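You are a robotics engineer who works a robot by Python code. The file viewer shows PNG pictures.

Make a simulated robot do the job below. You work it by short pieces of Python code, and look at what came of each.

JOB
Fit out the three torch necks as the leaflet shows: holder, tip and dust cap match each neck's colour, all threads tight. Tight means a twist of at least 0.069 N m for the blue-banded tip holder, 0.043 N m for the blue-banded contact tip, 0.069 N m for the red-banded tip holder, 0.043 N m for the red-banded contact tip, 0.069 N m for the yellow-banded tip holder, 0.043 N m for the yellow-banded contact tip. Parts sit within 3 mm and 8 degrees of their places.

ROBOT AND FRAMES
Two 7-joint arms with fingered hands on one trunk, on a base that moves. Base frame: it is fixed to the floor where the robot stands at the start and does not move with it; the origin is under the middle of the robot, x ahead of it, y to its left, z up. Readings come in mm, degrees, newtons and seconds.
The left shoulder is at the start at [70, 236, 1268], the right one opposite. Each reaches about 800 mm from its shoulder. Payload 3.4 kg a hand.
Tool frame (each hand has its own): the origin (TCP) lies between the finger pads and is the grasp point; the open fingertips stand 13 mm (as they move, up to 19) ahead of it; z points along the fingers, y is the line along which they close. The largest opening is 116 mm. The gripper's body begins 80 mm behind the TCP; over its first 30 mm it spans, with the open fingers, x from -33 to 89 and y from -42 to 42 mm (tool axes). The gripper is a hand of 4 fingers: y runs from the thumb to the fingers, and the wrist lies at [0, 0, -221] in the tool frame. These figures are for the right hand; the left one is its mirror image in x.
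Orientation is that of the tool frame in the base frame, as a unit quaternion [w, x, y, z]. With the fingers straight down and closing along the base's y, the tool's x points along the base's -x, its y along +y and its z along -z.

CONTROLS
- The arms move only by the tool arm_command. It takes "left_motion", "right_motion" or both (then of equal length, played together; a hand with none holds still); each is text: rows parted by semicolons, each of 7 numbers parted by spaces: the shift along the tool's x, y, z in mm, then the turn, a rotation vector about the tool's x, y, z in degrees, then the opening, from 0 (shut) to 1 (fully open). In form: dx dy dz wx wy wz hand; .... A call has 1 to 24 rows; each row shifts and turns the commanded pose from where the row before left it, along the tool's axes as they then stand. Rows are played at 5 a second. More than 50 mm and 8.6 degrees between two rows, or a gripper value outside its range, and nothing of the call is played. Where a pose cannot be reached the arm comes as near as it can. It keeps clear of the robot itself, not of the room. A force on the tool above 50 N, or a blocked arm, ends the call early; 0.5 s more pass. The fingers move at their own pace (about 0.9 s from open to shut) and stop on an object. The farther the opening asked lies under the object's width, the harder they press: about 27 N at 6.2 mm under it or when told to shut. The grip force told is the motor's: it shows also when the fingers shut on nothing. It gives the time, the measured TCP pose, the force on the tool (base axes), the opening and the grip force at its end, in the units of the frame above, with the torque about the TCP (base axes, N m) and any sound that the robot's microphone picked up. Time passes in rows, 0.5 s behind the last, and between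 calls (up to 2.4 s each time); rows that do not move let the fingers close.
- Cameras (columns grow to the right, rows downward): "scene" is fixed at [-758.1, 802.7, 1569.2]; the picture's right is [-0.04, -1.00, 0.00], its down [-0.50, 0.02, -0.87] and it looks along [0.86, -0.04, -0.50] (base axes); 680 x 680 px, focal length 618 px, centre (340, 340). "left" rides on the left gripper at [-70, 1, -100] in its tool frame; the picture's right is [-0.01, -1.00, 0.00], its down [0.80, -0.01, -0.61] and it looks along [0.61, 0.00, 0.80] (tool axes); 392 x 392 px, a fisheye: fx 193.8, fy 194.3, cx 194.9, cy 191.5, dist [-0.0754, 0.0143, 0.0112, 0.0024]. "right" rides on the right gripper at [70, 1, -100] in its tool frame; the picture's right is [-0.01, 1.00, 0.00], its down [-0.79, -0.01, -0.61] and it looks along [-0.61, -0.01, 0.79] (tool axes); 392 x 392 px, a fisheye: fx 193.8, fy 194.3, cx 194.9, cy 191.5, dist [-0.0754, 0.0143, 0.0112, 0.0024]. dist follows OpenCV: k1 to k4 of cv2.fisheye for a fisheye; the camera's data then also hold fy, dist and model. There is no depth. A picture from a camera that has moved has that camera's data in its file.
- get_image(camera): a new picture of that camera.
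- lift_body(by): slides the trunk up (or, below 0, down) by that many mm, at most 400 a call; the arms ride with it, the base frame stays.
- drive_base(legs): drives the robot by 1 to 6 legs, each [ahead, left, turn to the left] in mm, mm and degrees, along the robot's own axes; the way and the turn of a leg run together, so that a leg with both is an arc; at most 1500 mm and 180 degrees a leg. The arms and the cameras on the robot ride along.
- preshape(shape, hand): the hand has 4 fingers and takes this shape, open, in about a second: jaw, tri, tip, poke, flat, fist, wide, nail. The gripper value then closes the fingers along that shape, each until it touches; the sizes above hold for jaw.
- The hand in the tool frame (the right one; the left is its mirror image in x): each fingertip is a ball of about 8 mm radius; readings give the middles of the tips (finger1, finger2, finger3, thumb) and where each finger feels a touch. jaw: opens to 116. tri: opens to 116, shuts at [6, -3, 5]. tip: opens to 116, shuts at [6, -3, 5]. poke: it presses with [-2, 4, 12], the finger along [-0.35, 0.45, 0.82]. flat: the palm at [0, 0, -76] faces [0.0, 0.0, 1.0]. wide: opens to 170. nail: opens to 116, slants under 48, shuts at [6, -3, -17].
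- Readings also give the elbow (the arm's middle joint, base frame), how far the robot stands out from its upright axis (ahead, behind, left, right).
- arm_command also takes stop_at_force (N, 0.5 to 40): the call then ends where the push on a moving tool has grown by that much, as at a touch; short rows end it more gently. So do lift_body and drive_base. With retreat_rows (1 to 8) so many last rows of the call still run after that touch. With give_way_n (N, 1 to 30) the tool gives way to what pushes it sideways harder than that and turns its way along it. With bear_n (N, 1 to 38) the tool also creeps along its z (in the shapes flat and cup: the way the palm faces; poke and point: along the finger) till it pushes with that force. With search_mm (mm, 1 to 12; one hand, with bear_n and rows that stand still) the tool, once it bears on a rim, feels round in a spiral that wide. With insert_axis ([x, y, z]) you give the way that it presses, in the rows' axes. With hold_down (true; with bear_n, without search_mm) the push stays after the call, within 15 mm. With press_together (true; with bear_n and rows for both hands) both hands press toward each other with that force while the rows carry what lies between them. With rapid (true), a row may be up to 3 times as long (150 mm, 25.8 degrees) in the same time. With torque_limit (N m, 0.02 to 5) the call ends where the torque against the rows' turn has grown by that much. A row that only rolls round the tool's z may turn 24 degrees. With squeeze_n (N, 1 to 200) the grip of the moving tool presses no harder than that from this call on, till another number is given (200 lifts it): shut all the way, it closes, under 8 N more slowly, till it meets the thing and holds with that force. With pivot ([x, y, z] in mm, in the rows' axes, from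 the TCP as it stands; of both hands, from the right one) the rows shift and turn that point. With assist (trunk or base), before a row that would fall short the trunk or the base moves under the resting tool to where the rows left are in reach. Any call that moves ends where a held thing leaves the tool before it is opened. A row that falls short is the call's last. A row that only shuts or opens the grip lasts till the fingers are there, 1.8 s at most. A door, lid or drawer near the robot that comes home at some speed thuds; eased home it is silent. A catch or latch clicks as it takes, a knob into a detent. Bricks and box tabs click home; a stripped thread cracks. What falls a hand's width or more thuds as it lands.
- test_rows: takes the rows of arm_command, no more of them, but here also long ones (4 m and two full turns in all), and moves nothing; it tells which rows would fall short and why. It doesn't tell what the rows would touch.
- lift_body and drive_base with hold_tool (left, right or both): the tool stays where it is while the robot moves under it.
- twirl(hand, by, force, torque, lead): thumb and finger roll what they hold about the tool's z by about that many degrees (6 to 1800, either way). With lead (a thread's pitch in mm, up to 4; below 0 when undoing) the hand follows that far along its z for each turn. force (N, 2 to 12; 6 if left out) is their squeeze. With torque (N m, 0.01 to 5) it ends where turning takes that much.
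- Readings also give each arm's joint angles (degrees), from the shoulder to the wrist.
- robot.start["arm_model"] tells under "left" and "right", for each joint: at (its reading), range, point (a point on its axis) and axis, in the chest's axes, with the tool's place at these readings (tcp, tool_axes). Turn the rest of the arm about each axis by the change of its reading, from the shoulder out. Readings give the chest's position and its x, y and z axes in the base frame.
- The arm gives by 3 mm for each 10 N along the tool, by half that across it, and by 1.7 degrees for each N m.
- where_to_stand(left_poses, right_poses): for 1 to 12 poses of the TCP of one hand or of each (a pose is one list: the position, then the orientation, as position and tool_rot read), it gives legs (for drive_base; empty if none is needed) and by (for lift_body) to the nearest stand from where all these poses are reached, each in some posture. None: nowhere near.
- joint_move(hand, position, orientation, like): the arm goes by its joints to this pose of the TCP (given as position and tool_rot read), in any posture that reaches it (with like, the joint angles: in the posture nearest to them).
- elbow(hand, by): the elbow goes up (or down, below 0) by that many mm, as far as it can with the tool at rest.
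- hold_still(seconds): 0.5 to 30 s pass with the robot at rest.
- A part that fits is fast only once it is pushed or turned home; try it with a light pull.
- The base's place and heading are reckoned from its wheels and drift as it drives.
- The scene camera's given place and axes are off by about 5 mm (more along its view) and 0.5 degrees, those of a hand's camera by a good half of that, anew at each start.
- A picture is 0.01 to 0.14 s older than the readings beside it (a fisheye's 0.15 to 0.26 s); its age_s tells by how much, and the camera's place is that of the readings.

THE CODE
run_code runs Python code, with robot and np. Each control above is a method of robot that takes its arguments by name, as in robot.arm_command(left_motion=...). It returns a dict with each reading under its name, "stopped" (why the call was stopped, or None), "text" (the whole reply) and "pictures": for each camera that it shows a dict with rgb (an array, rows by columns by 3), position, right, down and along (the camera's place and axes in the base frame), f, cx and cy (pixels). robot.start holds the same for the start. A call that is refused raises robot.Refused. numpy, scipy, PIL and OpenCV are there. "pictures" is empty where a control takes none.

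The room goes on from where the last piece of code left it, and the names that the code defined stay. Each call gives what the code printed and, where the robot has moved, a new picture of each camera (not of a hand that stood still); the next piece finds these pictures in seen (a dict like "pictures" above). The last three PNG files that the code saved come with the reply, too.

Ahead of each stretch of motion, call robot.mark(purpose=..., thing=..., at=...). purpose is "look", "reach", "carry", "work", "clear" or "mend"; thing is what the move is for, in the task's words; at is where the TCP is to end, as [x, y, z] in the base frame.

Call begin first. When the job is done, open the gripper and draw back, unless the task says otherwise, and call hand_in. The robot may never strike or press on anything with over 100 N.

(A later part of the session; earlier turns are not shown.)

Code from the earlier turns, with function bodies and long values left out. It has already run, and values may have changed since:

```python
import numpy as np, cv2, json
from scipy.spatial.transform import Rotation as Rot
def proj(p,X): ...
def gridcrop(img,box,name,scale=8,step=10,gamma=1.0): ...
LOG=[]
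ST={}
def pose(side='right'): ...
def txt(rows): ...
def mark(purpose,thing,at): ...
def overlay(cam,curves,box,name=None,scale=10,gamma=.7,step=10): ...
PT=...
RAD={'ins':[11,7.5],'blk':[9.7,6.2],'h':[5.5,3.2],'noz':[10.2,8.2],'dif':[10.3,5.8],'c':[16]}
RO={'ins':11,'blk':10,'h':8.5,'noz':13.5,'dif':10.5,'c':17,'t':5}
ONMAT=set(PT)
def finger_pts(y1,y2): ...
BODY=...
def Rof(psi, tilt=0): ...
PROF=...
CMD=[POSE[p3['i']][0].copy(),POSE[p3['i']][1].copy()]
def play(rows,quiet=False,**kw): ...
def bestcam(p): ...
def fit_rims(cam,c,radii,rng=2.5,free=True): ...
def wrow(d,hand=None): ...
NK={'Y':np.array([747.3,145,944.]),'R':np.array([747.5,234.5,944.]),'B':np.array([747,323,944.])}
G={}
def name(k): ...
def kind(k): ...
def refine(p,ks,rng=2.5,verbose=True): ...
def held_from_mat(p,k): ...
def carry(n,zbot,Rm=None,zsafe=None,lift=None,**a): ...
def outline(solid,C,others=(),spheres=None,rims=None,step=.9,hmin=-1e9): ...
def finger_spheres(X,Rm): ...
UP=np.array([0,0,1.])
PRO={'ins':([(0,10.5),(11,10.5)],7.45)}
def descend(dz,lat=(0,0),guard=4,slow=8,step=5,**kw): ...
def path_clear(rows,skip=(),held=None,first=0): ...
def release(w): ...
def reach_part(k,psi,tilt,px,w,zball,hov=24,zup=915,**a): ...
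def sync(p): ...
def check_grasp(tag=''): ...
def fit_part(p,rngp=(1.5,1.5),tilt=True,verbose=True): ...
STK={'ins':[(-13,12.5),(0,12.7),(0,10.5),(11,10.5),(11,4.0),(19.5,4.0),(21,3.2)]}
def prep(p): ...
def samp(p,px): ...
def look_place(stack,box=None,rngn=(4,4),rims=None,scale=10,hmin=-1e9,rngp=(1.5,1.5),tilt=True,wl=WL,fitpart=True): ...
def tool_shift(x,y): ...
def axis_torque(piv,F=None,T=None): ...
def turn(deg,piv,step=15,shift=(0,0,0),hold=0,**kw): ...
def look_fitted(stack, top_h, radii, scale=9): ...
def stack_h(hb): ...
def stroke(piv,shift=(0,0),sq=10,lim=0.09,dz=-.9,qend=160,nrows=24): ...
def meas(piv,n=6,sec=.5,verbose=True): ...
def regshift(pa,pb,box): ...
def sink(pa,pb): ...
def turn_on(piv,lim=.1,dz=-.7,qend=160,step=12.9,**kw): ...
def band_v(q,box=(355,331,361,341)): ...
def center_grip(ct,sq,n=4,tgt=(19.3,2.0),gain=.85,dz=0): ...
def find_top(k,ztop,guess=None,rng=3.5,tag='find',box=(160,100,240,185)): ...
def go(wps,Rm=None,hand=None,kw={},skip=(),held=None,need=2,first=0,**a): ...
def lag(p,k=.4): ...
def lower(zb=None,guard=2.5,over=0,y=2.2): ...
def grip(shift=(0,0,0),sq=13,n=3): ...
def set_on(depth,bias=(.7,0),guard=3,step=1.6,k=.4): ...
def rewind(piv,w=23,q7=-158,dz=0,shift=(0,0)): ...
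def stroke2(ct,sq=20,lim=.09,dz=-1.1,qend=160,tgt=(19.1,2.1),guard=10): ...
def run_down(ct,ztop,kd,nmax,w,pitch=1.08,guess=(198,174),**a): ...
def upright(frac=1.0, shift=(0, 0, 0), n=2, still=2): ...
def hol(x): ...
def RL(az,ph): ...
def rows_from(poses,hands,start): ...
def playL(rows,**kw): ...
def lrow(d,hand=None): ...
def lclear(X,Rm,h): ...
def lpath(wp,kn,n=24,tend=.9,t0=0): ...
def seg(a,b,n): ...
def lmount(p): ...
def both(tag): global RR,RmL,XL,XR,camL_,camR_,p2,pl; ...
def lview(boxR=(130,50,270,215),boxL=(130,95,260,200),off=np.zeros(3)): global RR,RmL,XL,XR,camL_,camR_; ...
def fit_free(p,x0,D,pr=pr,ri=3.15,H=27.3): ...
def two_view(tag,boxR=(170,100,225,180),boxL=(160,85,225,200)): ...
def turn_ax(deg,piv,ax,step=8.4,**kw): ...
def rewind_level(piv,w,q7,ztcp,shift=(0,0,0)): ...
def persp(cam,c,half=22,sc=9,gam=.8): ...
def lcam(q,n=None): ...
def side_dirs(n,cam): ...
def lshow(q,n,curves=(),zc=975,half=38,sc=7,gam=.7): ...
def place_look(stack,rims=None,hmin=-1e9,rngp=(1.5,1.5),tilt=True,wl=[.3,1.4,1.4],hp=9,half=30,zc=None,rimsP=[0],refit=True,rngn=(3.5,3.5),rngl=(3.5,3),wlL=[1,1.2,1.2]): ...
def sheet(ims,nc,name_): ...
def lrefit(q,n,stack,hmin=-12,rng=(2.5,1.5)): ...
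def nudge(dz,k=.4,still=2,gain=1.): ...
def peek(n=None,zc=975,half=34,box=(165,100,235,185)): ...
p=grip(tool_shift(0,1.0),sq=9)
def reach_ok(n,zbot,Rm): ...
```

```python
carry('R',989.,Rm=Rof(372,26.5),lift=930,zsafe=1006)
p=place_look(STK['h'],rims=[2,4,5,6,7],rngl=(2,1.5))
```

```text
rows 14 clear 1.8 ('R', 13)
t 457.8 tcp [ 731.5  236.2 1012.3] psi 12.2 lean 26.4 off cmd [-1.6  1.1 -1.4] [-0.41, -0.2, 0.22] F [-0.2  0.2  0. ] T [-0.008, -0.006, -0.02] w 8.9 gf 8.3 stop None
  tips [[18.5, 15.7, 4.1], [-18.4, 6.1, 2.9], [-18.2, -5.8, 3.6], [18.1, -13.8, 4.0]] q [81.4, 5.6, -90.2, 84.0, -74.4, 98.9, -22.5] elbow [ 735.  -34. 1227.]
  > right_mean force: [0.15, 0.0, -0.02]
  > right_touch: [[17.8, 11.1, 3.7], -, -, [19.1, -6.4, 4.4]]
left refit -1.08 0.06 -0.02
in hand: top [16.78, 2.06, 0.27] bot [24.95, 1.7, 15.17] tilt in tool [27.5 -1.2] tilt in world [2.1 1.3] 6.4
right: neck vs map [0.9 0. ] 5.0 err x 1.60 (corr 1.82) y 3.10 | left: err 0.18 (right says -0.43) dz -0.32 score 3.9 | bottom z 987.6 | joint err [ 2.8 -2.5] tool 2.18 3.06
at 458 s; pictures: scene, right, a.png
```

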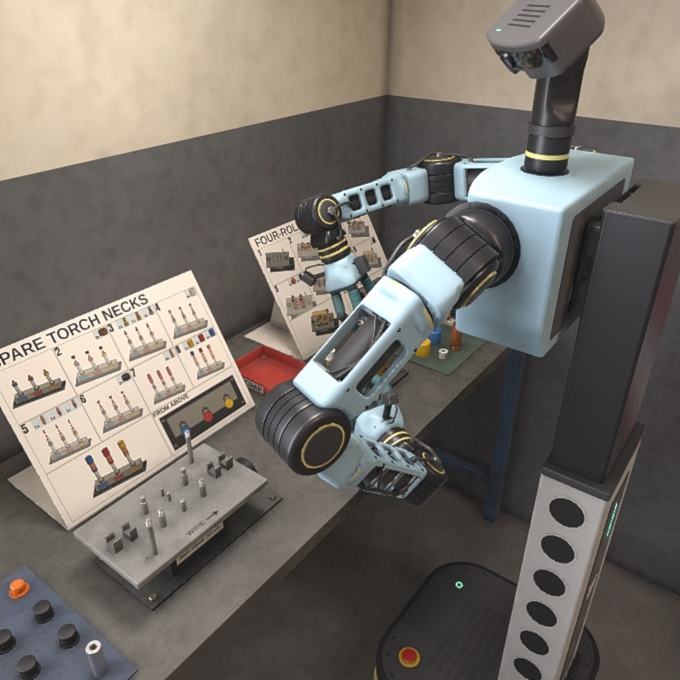

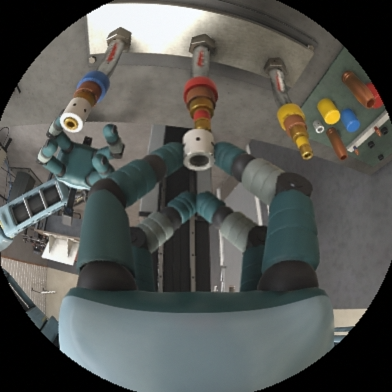

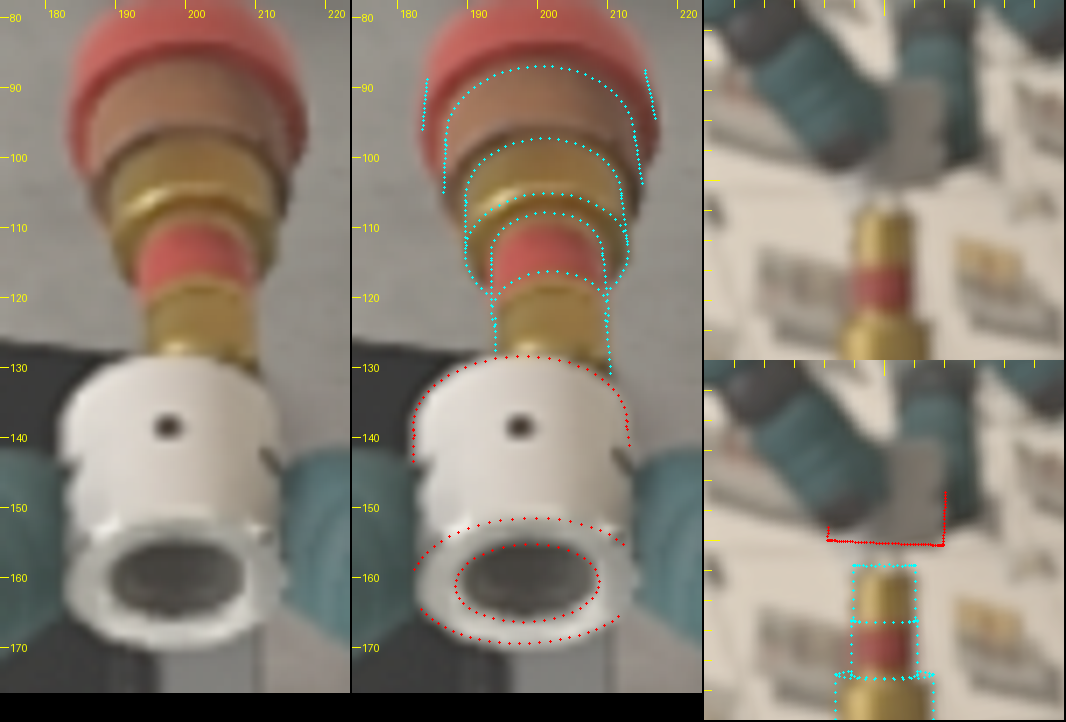

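```python
nudge(2,k=.6);p=place_look(STK['h'],rims=[2,4,5,6,7],rngl=(1.5,1.))
```

```text
lag [-1.8  2.6 -1.1]
left refit -0.05 0.06 -0.04
in hand: top [16.81, 1.96, 0.27] bot [25.12, 1.41, 15.09] tilt in tool [28.  -1.8] tilt in world [2.5 2. ] 6.2
right: neck vs map [ 0.  -1.2] 4.8 err x -1.06 (corr -1.23) y 1.48 | left: err -1.00 (right says -1.71) dz 0.25 score 4.3 | bottom z 986.1 | joint err [-0.2 -1.5] tool -0.51 1.41
at 459 s; pictures: scene, a.png
```

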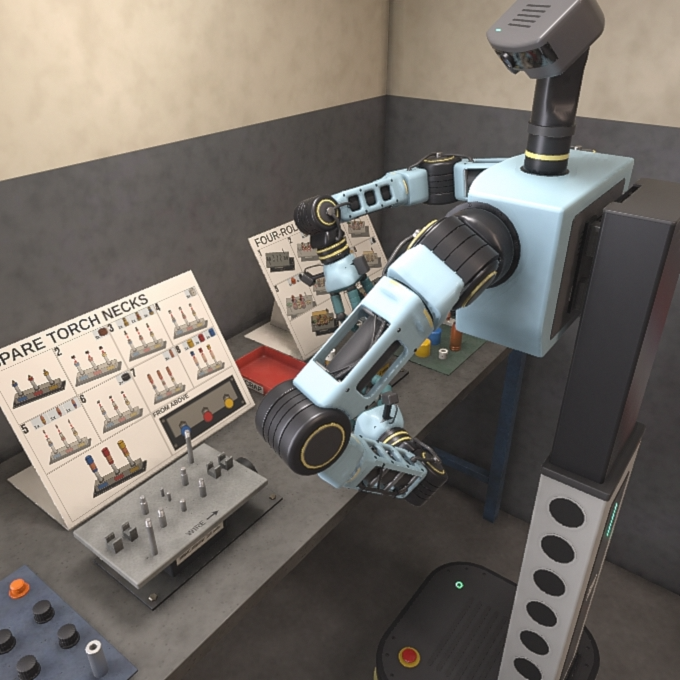

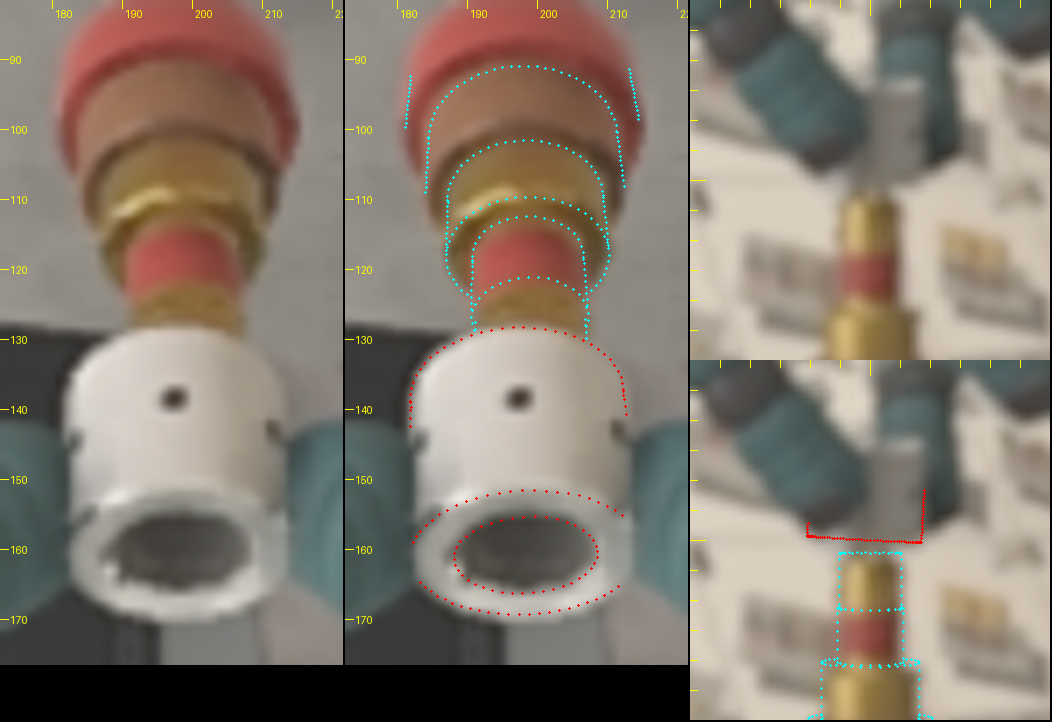

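```python
def slide_on(depth,gain=.9,guard=2.5,k=.2,fast=2.4):
    e=G['err']*gain+lag(G['p'],k)*[1,1,0];mark('carry',name(G['k']),CMD[0]+e-[0,0,depth]);n=max(1,int(np.ceil((depth-6.6)/fast)))
    r=play([wrow(e),wrow([0,0,-.6]),wrow([0,0,-1.2])]+[wrow([0,0,-1.6])]*3+[wrow([0,0,-(depth-6.6)/n])]*n,stop_at_force=guard)
    X,Rm=pose();print('bottom',X+Rm@G['bot']);return r
slide_on(23);peek();
```

```text
lag [-0.8 -0.  -0.7]
  (cmd was [733.  233.8 987.6] )
t 462.2 tcp [733.8 233.9 990.8] psi 12.1 lean 26.4 off cmd [0. 0. 0.] [-0.43, -0.19, 0.12] F [-1.2 -1.7  0. ] T [-0.01, 0.044, -0.01] w 8.9 gf 9.0 stop stopped in row 13 (right hand): the force on the tool changed by as much as was asked; the commanded pose now lies on the row's line, as far along as the tool got
  tips [[18.5, 15.7, 4.1], [-18.4, 6.1, 2.9], [-18.2, -5.8, 3.6], [18.2, -12.9, 3.8]] q [79.6, 5.5, -91.9, 82.4, -76.3, 97.3, -24.4] elbow [ 732.  -34. 1215.]
  > right_touch: [[17.7, 9.3, 4.5], -, -, [19.2, -8.0, 4.1]]
  > stopped in row 13 (right hand): the force on the tool changed by as much as was asked; the commanded pose now lies on the row's line, as far along as the tool got
bottom [749.6 235.6 966.1]
at 462 s; pictures: scene, right, a.png
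```

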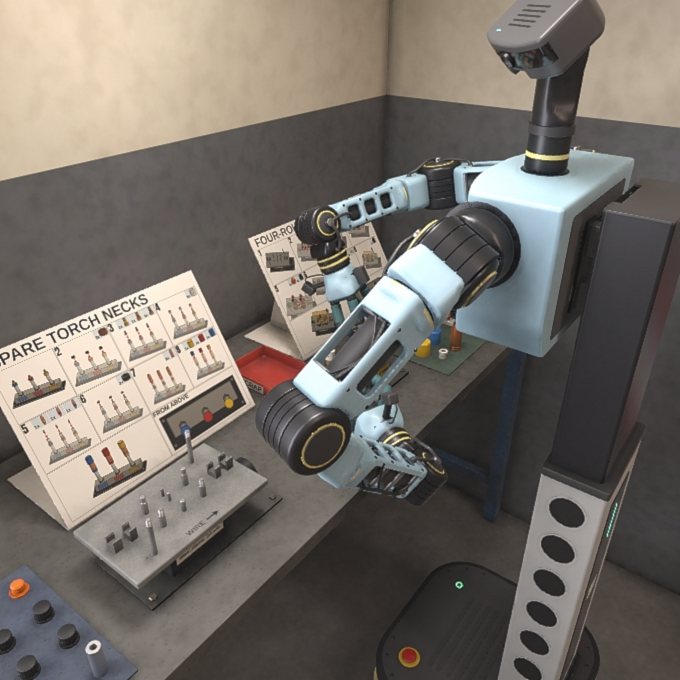

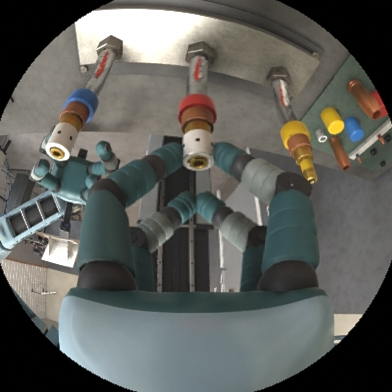

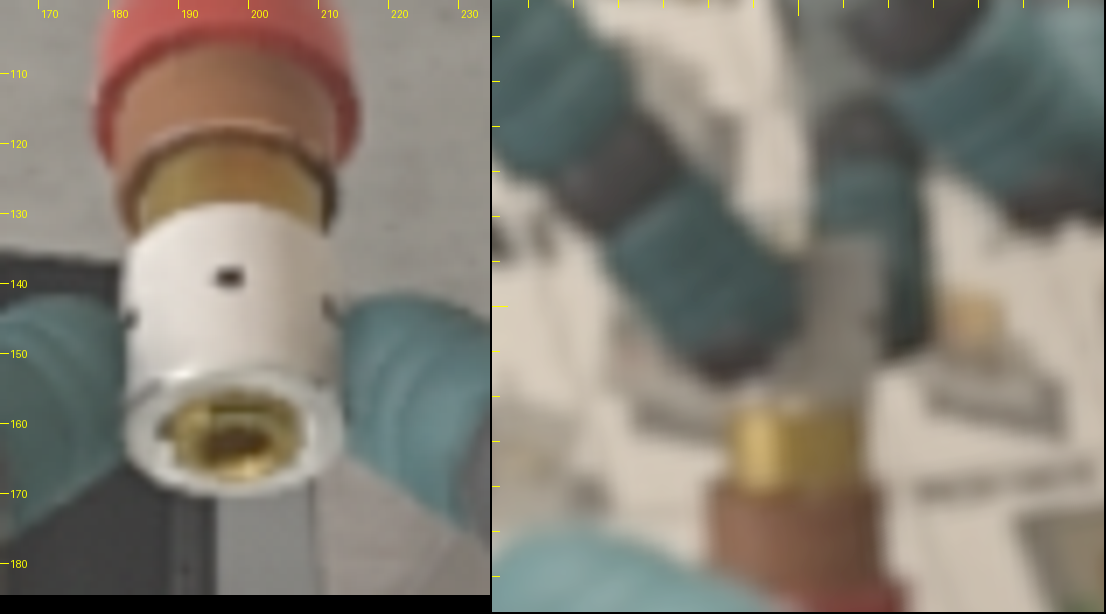

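```python
PRO['noz']=([(0,13.2),(48,13.2),(58,12),(67,10.4)],7.9);PRO['c']=([(0,16.4),(31.5,16.4),(32.5,15.4)],0);PRO['blk']=([(0,9.8),(10,9.8)],6.3)
def solid(k): pr_,ri=PRO[kind(k)];return (np.array([*PT[k][:2],824.2]),UP,pr_,ri)
byt={q['tag']:q for q in LOG if q['cam']=='right'}
ims=[]
for tag,ks in(('at dif2',['noz2','cY','cB','cR']),('hover dif2',['noz2','cY','cB','cR','noz3']),('hover dif1',['noz2','cY','cB','dif3']),('hover dif2 R',['noz2','cY','cB','dif3','noz3','cR'])):
    cam=bestcam(byt[tag]);cv=[outline(solid(k),cam['position'],step=2.5)[0] for k in ks];a=proj(cam,np.vstack(cv));lo=np.maximum(a.min(0).astype(int)-6,0);hi=a.max(0).astype(int)+6
    ims.append(overlay(cam,cv,(lo[0],lo[1],hi[0],hi[1]),None,int(min(10,800/(hi-lo).max())),.7,20))
sheet(ims,2,'a.png')
```

```text
at 462 s; pictures: a.png
```

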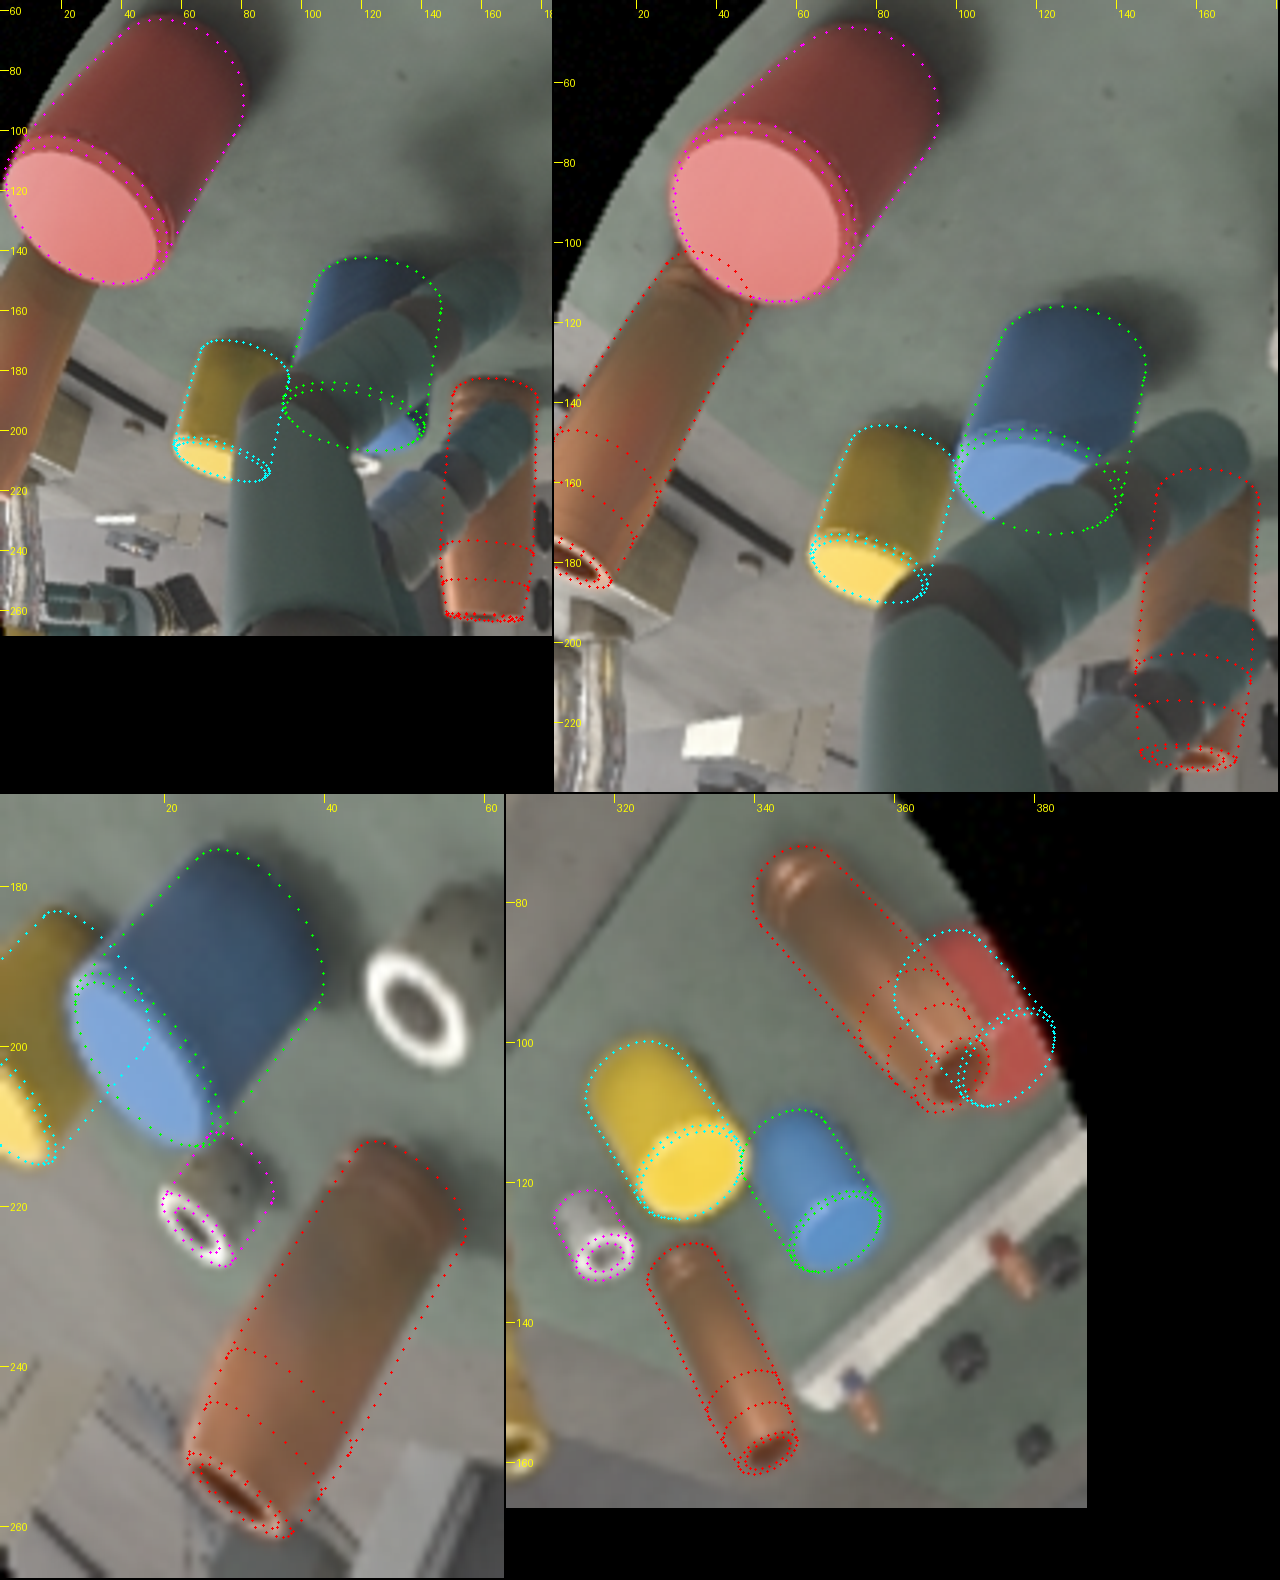

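```python
PROF['c']=[(16.5,32.5)];PROF['noz']=[(13.2,50),(12.2,59),(10.6,67)];PT['noz2'][2]=PT['noz3'][2]=891.4
def clear2(k,Rm,zball,w,px=19,yoff=0,mat=None,detail=False,zs=(0,),back=None):
    X=np.array([PT[k][0],PT[k][1],zball])-Rm@[px,yoff,5];ro=RO[kind(k)];yo=w/2+8;yg=ro+5;out={}
    Fo=np.vstack([finger_pts(yo,yo),BODY]);Fg=np.vstack([finger_pts(*((yg,y) if px>0 else (y,yg))) for y in(yg,(yg+5)/2,5)]+[BODY])
    dirv=UP if back is None else back
    W=np.vstack([X+dirv*z+F_[:,:3]@Rm.T for z in zs for F_ in(Fo,Fg)]);r_f=np.tile(np.r_[Fo[:,3],Fg[:,3]],len(zs))
    for j in (mat or ONMAT)-{k}:
        for r_,h_ in PROF[kind(j)]:
            dr=np.maximum(np.hypot(W[:,0]-PT[j][0],W[:,1]-PT[j][1])-r_,0);dz=np.maximum(W[:,2]-824.2-h_,0)
            out[j]=min(out.get(j,99),(np.hypot(dr,dz)-r_f).min())
    out['mat']=(W[:,2]-r_f).min()-824.2+3
    return out if detail else min(out.values())
res=[]
for ps in list(range(250,345,3))+list(range(130,170,3)):
    for t in range(0,50,5):
        for rl in(-10,-5,0,5,10):
            Rm=Rof(ps,t)@Rot.from_euler('x',rl,degrees=True).as_matrix()
            res.append((clear2('dif3',Rm,838,24.5),ps,t,rl))
res.sort(reverse=True)
for rl in(0,5,10): print([(round(a[0],1),)+a[1:] for a in res if abs(a[3])==rl][:10])
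print({k:round(v,1) for k,v in clear2('dif3',Rof(271,35),838,24.5,detail=True).items() if v<15},{k:round(v,1) for k,v in clear2('dif3',Rof(322,0),838,24.5,detail=True).items() if v<15})
```

```text
[(np.float64(4.1), 325, 0, 0), (np.float64(3.9), 268, 40, 0), (np.float64(3.7), 271, 40, 0), (np.float64(3.4), 271, 35, 0), (np.float64(3.2), 322, 0, 0), (np.float64(3.1), 268, 35, 0), (np.float64(2.8), 271, 30, 0), (np.float64(2.7), 265, 40, 0), (np.float64(2.5), 274, 40, 0), (np.float64(2.5), 271, 45, 0)]
[(np.float64(4.9), 271, 40, 5), (np.float64(4.8), 268, 40, 5), (np.float64(4.7), 271, 35, 5), (np.float64(4.4), 271, 45, 5), (np.float64(4.3), 274, 45, 5), (np.float64(4.3), 271, 30, 5), (np.float64(4.2), 322, 0, 5), (np.float64(4.1), 268, 45, 5), (np.float64(4.1), 274, 40, 5), (np.float64(4.0), 268, 35, 5)]
[(np.float64(5.6), 271, 35, 10), (np.float64(5.4), 271, 30, 10), (np.float64(5.1), 322, 0, 10), (np.float64(5.1), 274, 40, 10), (np.float64(5.0), 271, 25, 10), (np.float64(5.0), 328, 0, -10), (np.float64(4.9), 274, 35, 10), (np.float64(4.9), 268, 35, 10), (np.float64(4.7), 274, 30, 10), (np.float64(4.6), 277, 45, 10)]
{'noz2': np.float64(8.0), 'cB': np.float64(9.2), 'cY': np.float64(3.4), 'mat': np.float64(8.6)} {'noz2': np.float64(6.4), 'cY': np.float64(3.2), 'mat': np.float64(8.6)}
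at 462 s; pictures: none, as the robot has not moved
```

```python
release(25)
print([(ps,round(clear2('dif3',Rof(ps,0),837.5,24.5,yoff=1,zs=(0,8,16,24,32)),1)) for ps in(321,323,325,327,329)])
p=reach_part('dif3',324.5,0,19,24.5,837.5,hov=32,zup=935,first=3)
```

```text
[(321, np.float64(2.4)), (323, np.float64(3.4)), (325, np.float64(4.2)), (327, np.float64(2.7)), (329, np.float64(1.2))]
rows 11 clear 10.4 ('noz2', 10)
t 466.8 tcp [667.4  -4.9 873. ] psi 324.6 lean -0.1 off cmd [ 0.6 -0.2 -1.5] [0.01, -0.16, 0.06] F [-0.4  0.5 -0.3] T [-0.001, -0.014, 0.01] w 25.5 gf 0.1 stop None
  tips [[18.8, 21.5, 5.3], [-18.8, 20.2, 5.1], [-18.4, -20.1, 5.3], [17.4, -20.9, 4.1]] q [66.5, 66.5, -107.7, 136.2, -126.7, 71.3, 22.6] elbow [ 580. -276. 1210.]
  > right_mean force: [-0.14, 0.27, -0.26]
dif3 seen [683.1 -15.  841.2] vs map [0.7 0.7] radii [9.5 5.7] score 6.7 pinch [682.5 -15.4 868.3]
at 467 s; pictures: scene, right, a.png
```

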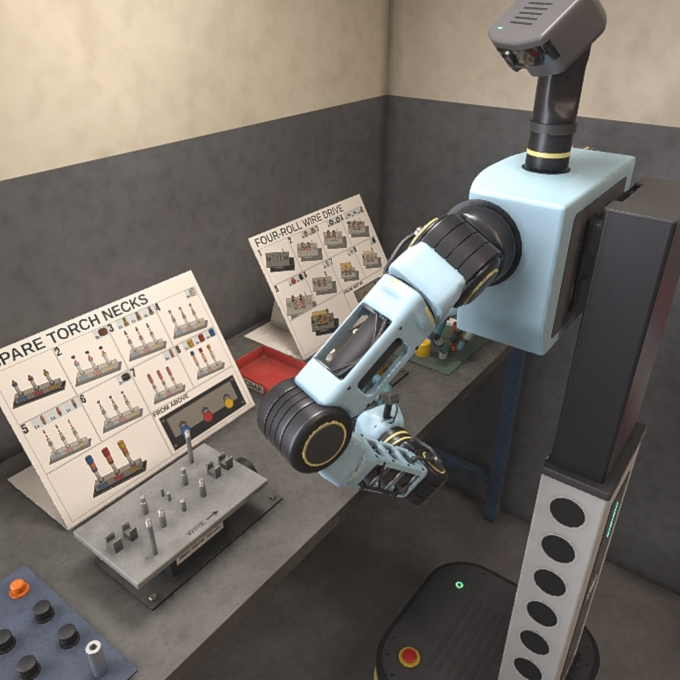

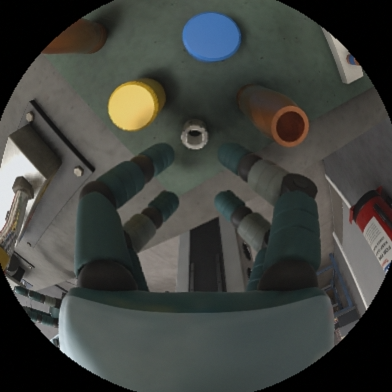

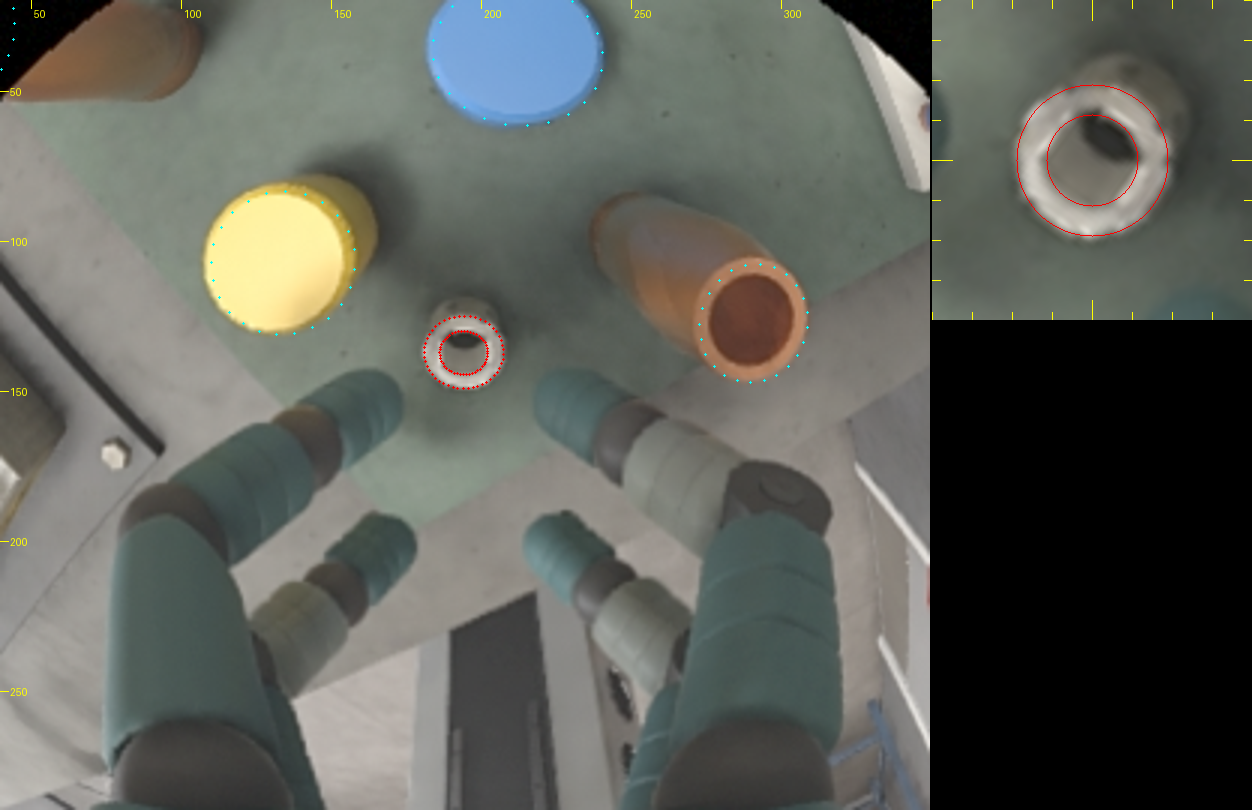

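```python
refine(p,['dif3'],rng=3);cam=bestcam(p);prep(cam)
for k in('noz2','cY','cB'):
    c,rr,s=fit_rims(cam,PT[k],[10.3,8.] if k[0]=='n' else [15.4],rng=3);print(k,c-PT[k],rr,s)
    if k!='cB': PT[k]=c.tolist()
print({k:round(v,1) for k,v in clear2('dif3',CMD[1],837.5,25,yoff=1.3,detail=True,zs=(0,8,16)).items() if v<15})
lower(837.5+10,y=1.3);p=check_grasp();gridcrop(p['rgb'],(80,80,340,240),'b.png',5,20,.6);
```

```text
dif3 [683.1 -15.  841.2] [0.7 0.7 0. ] [9.5, 5.72] 6.7
resid {'dif3': [0.03, 0.01]} pose shift [-0.2 -0.2  0. ] mount [ 70.    0.5 -97.9]
noz2 [0.7 0.1 0. ] [10.6  7.9] 5.952694728336824
cY [1.3 1.1 0. ] [15.6] 6.913241936846049
cB [0.9 0.2 0. ] [16.] 4.963692340662296
{'noz2': np.float64(5.0), 'cY': np.float64(4.7), 'mat': np.float64(8.1)}
lag [-0.   0.1 -1.2]
move [  1.2   1.4 -21.3]
t 468.6 tcp [668.   -2.4 852.7] psi 324.6 lean -0.1 off cmd [-0.1  0.7  0.2] [0.01, -0.16, 0.06] F [ 0.9  0.1 -0.6] T [-0.017, -0.027, 0.0] w 25.5 gf 0.1 stop None
  tips [[18.8, 21.5, 5.3], [-18.8, 20.2, 5.1], [-18.4, -20.1, 5.3], [17.4, -20.9, 4.1]] q [64.1, 64.2, -108.5, 132.8, -129.0, 69.1, 23.0] elbow [ 588. -272. 1198.]
  > right_mean force: [0.17, 0.09, 0.09]
part top [682.9 -14.9 841.2] [9.5 5.9] 5.6 pinch [683.9 -12.9 847.8] d [-1.1 -2.  -6.6] in tool [19.3  2.3 11.6]
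at 469 s; pictures: scene, right, a.png, b.png
```

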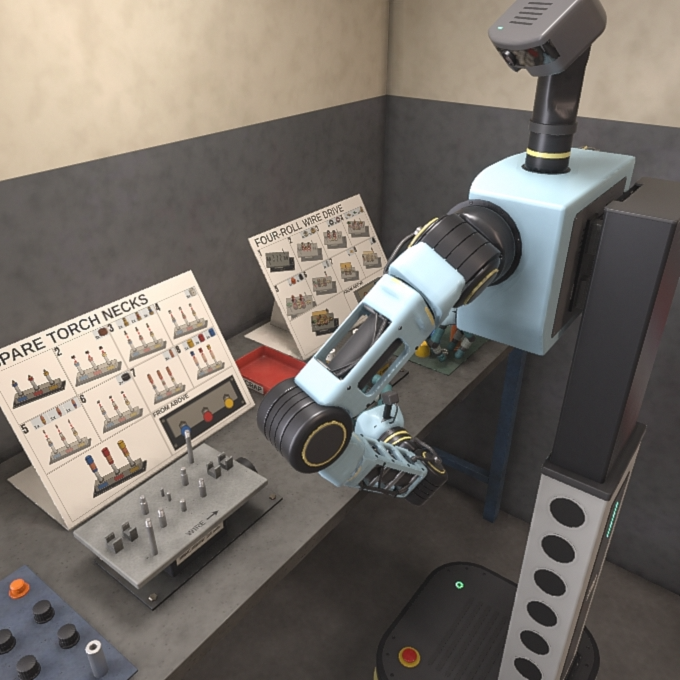

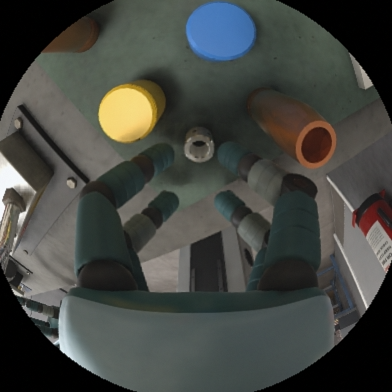

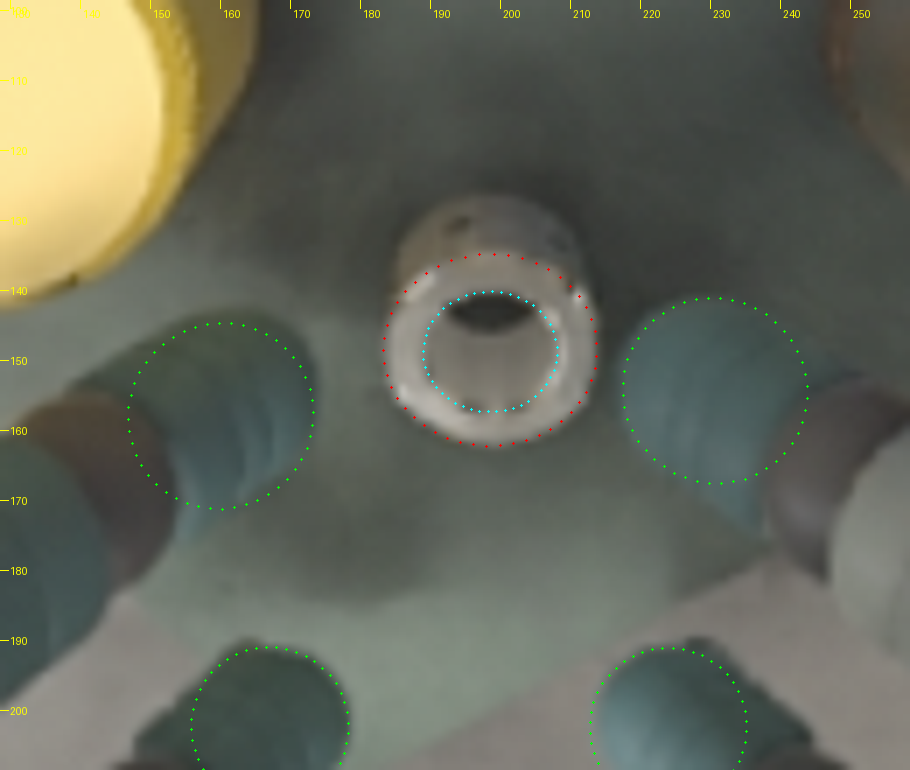

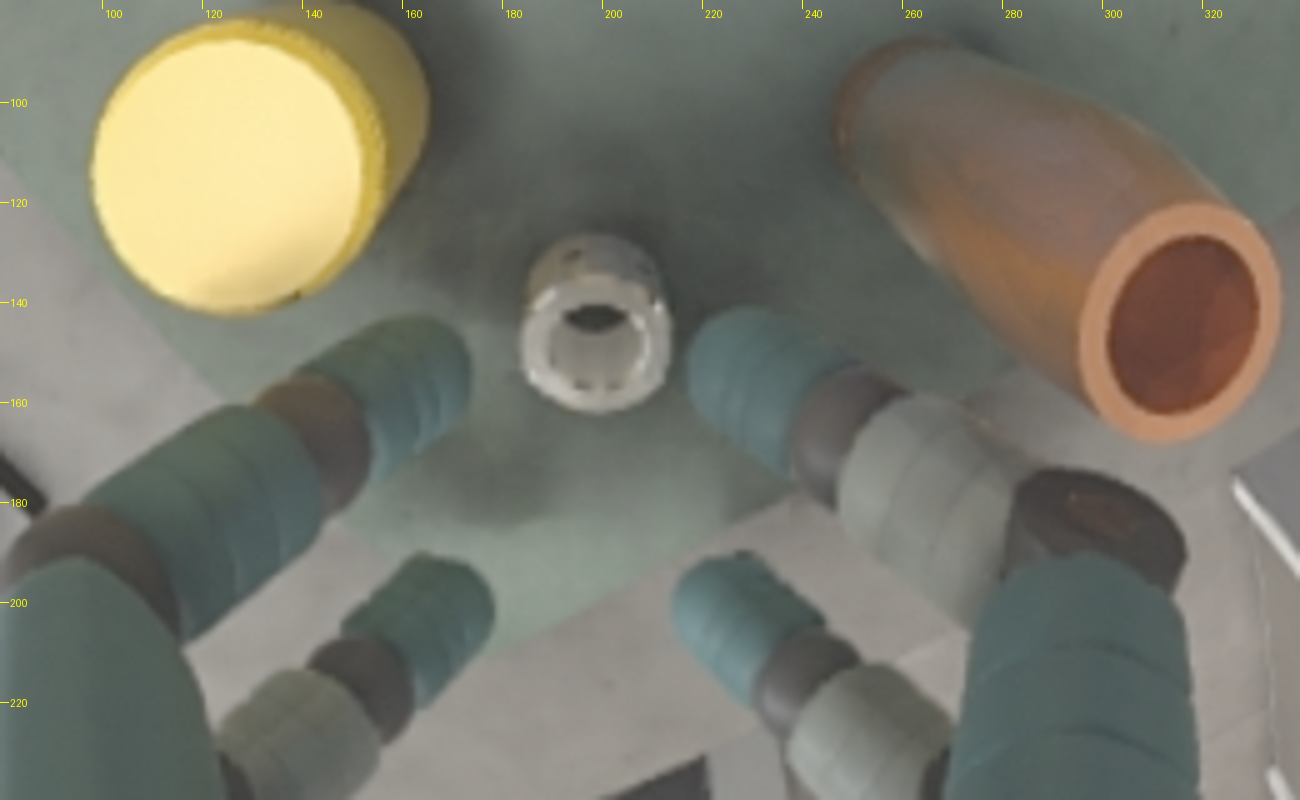

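```python
e=tool_shift(-.2,.6)
play([wrow(e+[0,0,-3.5]),wrow([0,0,-4.3]),wrow([0,0,-3])]+[wrow([0,0,0])]*2,stop_at_force=2.5);p=check_grasp()
```

```text
t 469.7 tcp [667.9  -2.5 841.5] psi 324.6 lean -0.1 off cmd [ 0.4  1.  -0.2] [0.01, -0.16, 0.06] F [-1.3 -0.7 -0.2] T [0.015, 0.013, 0.0] w 25.5 gf 0.1 stop None
  tips [[18.8, 21.5, 5.3], [-18.8, 20.2, 5.1], [-18.4, -20.1, 5.3], [17.4, -20.9, 4.1]] q [62.9, 63.5, -109.0, 131.3, -130.4, 68.0, 23.2] elbow [ 589. -268. 1194.]
  > right_mean force: [-0.25, 0.41, -0.02]
part top [683.2 -14.7 841.2] [9.4 5.8] 5.6 pinch [684.  -13.1 837.4] d [-0.8 -1.6  3.8] in tool [19.3  1.7  1.2]
at 470 s; pictures: scene, right, a.png
```

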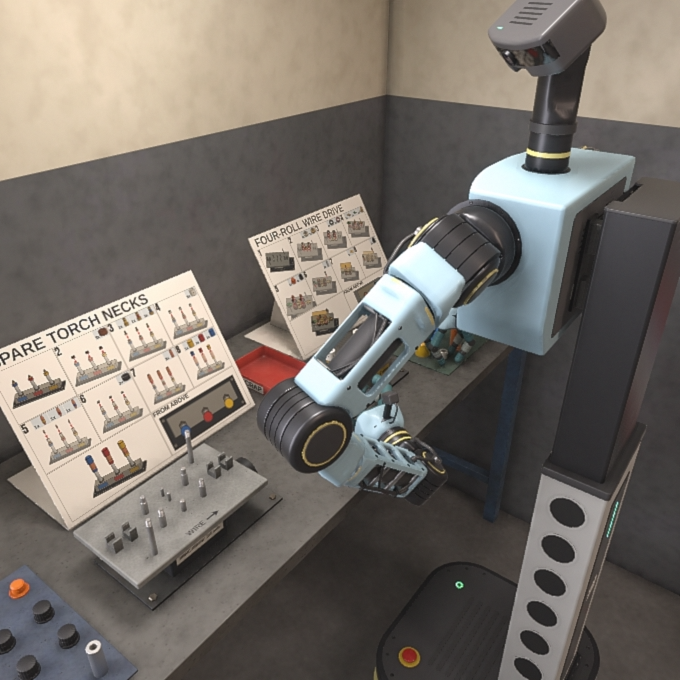

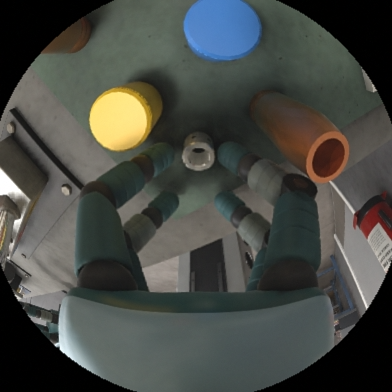

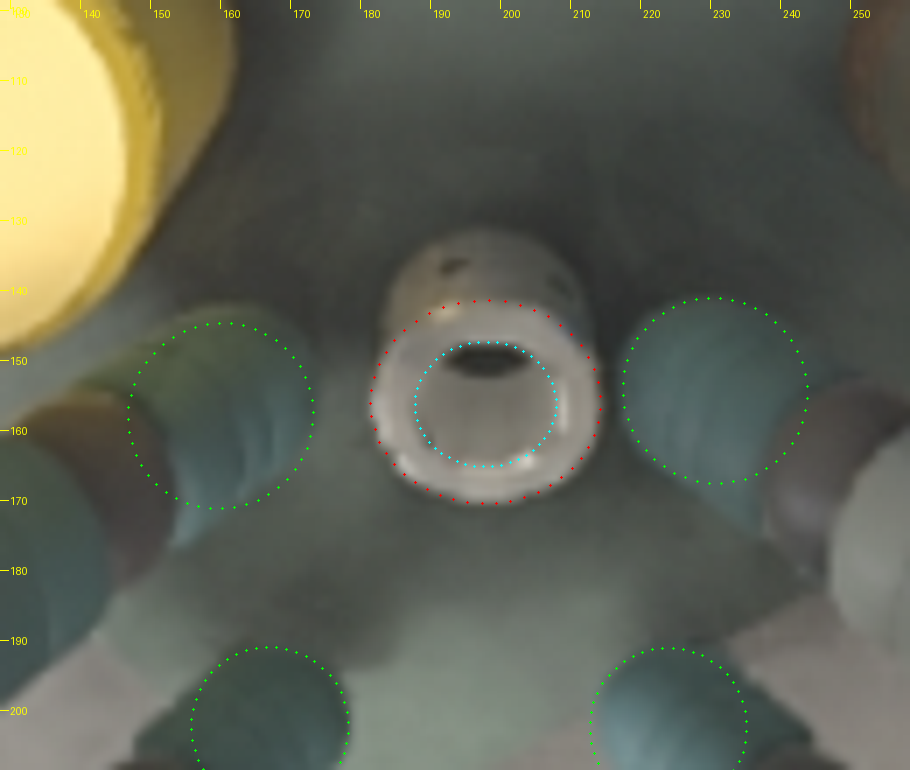

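```python
p=grip(sq=9);G['above']=4.2;held_from_mat(p,'dif3');fit_part(p)
t=ST.get('right_touch')
if t and t[0] is not None and t[3] is not None and abs(G['top'][0]-19)<1.6:
    carry('Y',989.,Rm=Rof(358,0),lift=935,zsafe=1004,turn=(.3,.9))
    p=place_look(STK['h'],rims=[2,4,5,6],rngl=(1.5,1.))
```

```text
t 471.4 tcp [668.1  -2.5 841.5] psi 324.6 lean -0.1 off cmd [ 0.5  1.  -0.2] [0.01, -0.16, 0.06] F [ 0.2 -0.1  0.2] T [-0.031, -0.025, -0.02] w 12.8 gf 8.7 stop None
  tips [[19.2, 14.1, 4.0], [-18.9, 6.1, 3.4], [-19.4, -4.9, 3.0], [17.9, -13.9, 2.4]] q [62.9, 63.5, -109.0, 131.3, -130.4, 68.0, 23.2] elbow [ 589. -268. 1194.]
  > right_mean force: [-0.09, -0.1, -0.07]
  > right_touch: [[19.2, 8.6, 3.1], -, -, [18.4, -9.0, 2.8]]
held top [16.5 -2.5  0.8] bottom [16.4 -2.4 17.8] [6.] 4.5
in hand: top [16.22, -2.07, 0.8] bot [14.17, -2.51, 17.67] tilt in tool [-6.9 -1.5] tilt in world [-4.7  5.2] 3.6
at 471 s; pictures: scene, right, a.png
```

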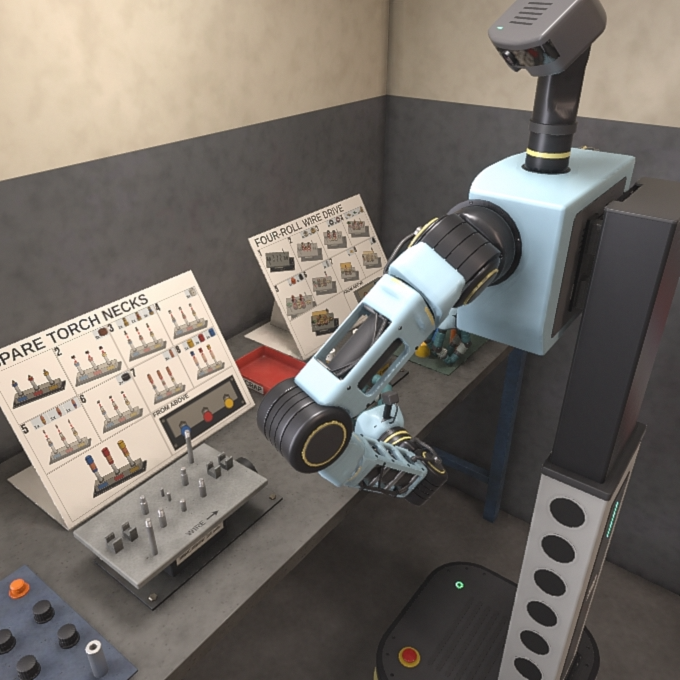

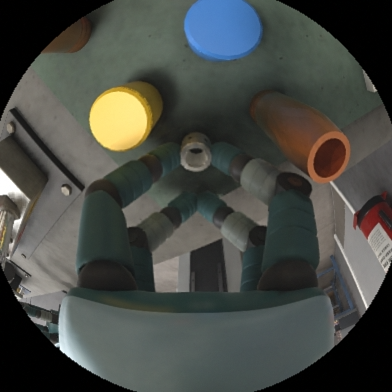

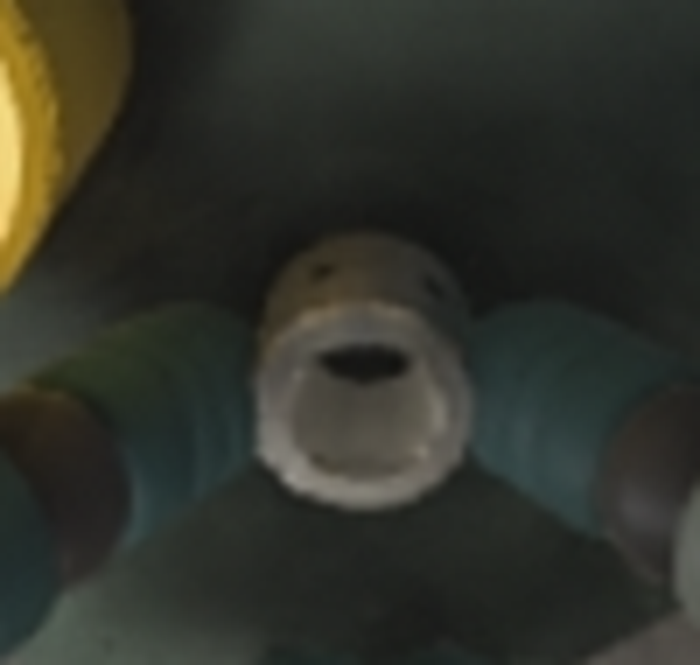

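```python
G['top']=np.array([19.3,.2,.8]);G['dn']=np.array([0,0,1.]);G['bot']=G['top']+G['dn']*17;fit_part(p,(1,1))
if abs(G['top'][0]-19)<1.6:
    carry('Y',989.,Rm=Rof(358,0),lift=935,zsafe=1004,turn=(.3,.9))
    p=place_look(STK['h'],rims=[2,4,5,6],rngl=(1.5,1.))
```

```text
in hand: top [19.19, -0.24, 0.8] bot [19.08, 0.65, 17.78] tilt in tool [-0.4  3. ] tilt in world [-1.9 -2.2] 4.9
rows 10 clear 1.8 ('Y', 9)
t 474.4 tcp [ 729.3  148.4 1009.3] psi 358.1 lean -0.5 off cmd [1.5 0.5 2.5] [-0.1, -0.46, 0.07] F [0.2 0.4 0.8] T [0.014, -0.001, -0.02] w 12.3 gf 9.3 stop None
  tips [[19.4, 13.9, 4.1], [-18.9, 6.1, 3.4], [-19.4, -4.9, 3.0], [17.8, -15.0, 4.1]] q [83.7, 32.1, -91.9, 124.1, -97.8, 88.7, 3.7] elbow [ 706. -154. 1239.]
  > right_mean force: [-0.17, -0.04, -0.24]
  > right_touch: [[19.2, 9.6, 4.1], -, -, [18.0, -9.4, 3.9]]
left refit -0.25 -0.6 -0.44
in hand: top [19.56, 0.09, 0.8] bot [19.12, 0.12, 17.79] tilt in tool [-1.5  0.1] tilt in world [-1.1 -0.2] 4.6
right: neck vs map [ 0.9 -0.5] 4.5 err x 0.06 (corr -0.27) y 2.28 | left: err -0.36 (right says -1.28) dz 1.29 score 3.4 | bottom z 991.8 | joint err [ 0.7 -2.2] tool 0.74 2.17
at 474 s; pictures: scene, right, a.png
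```

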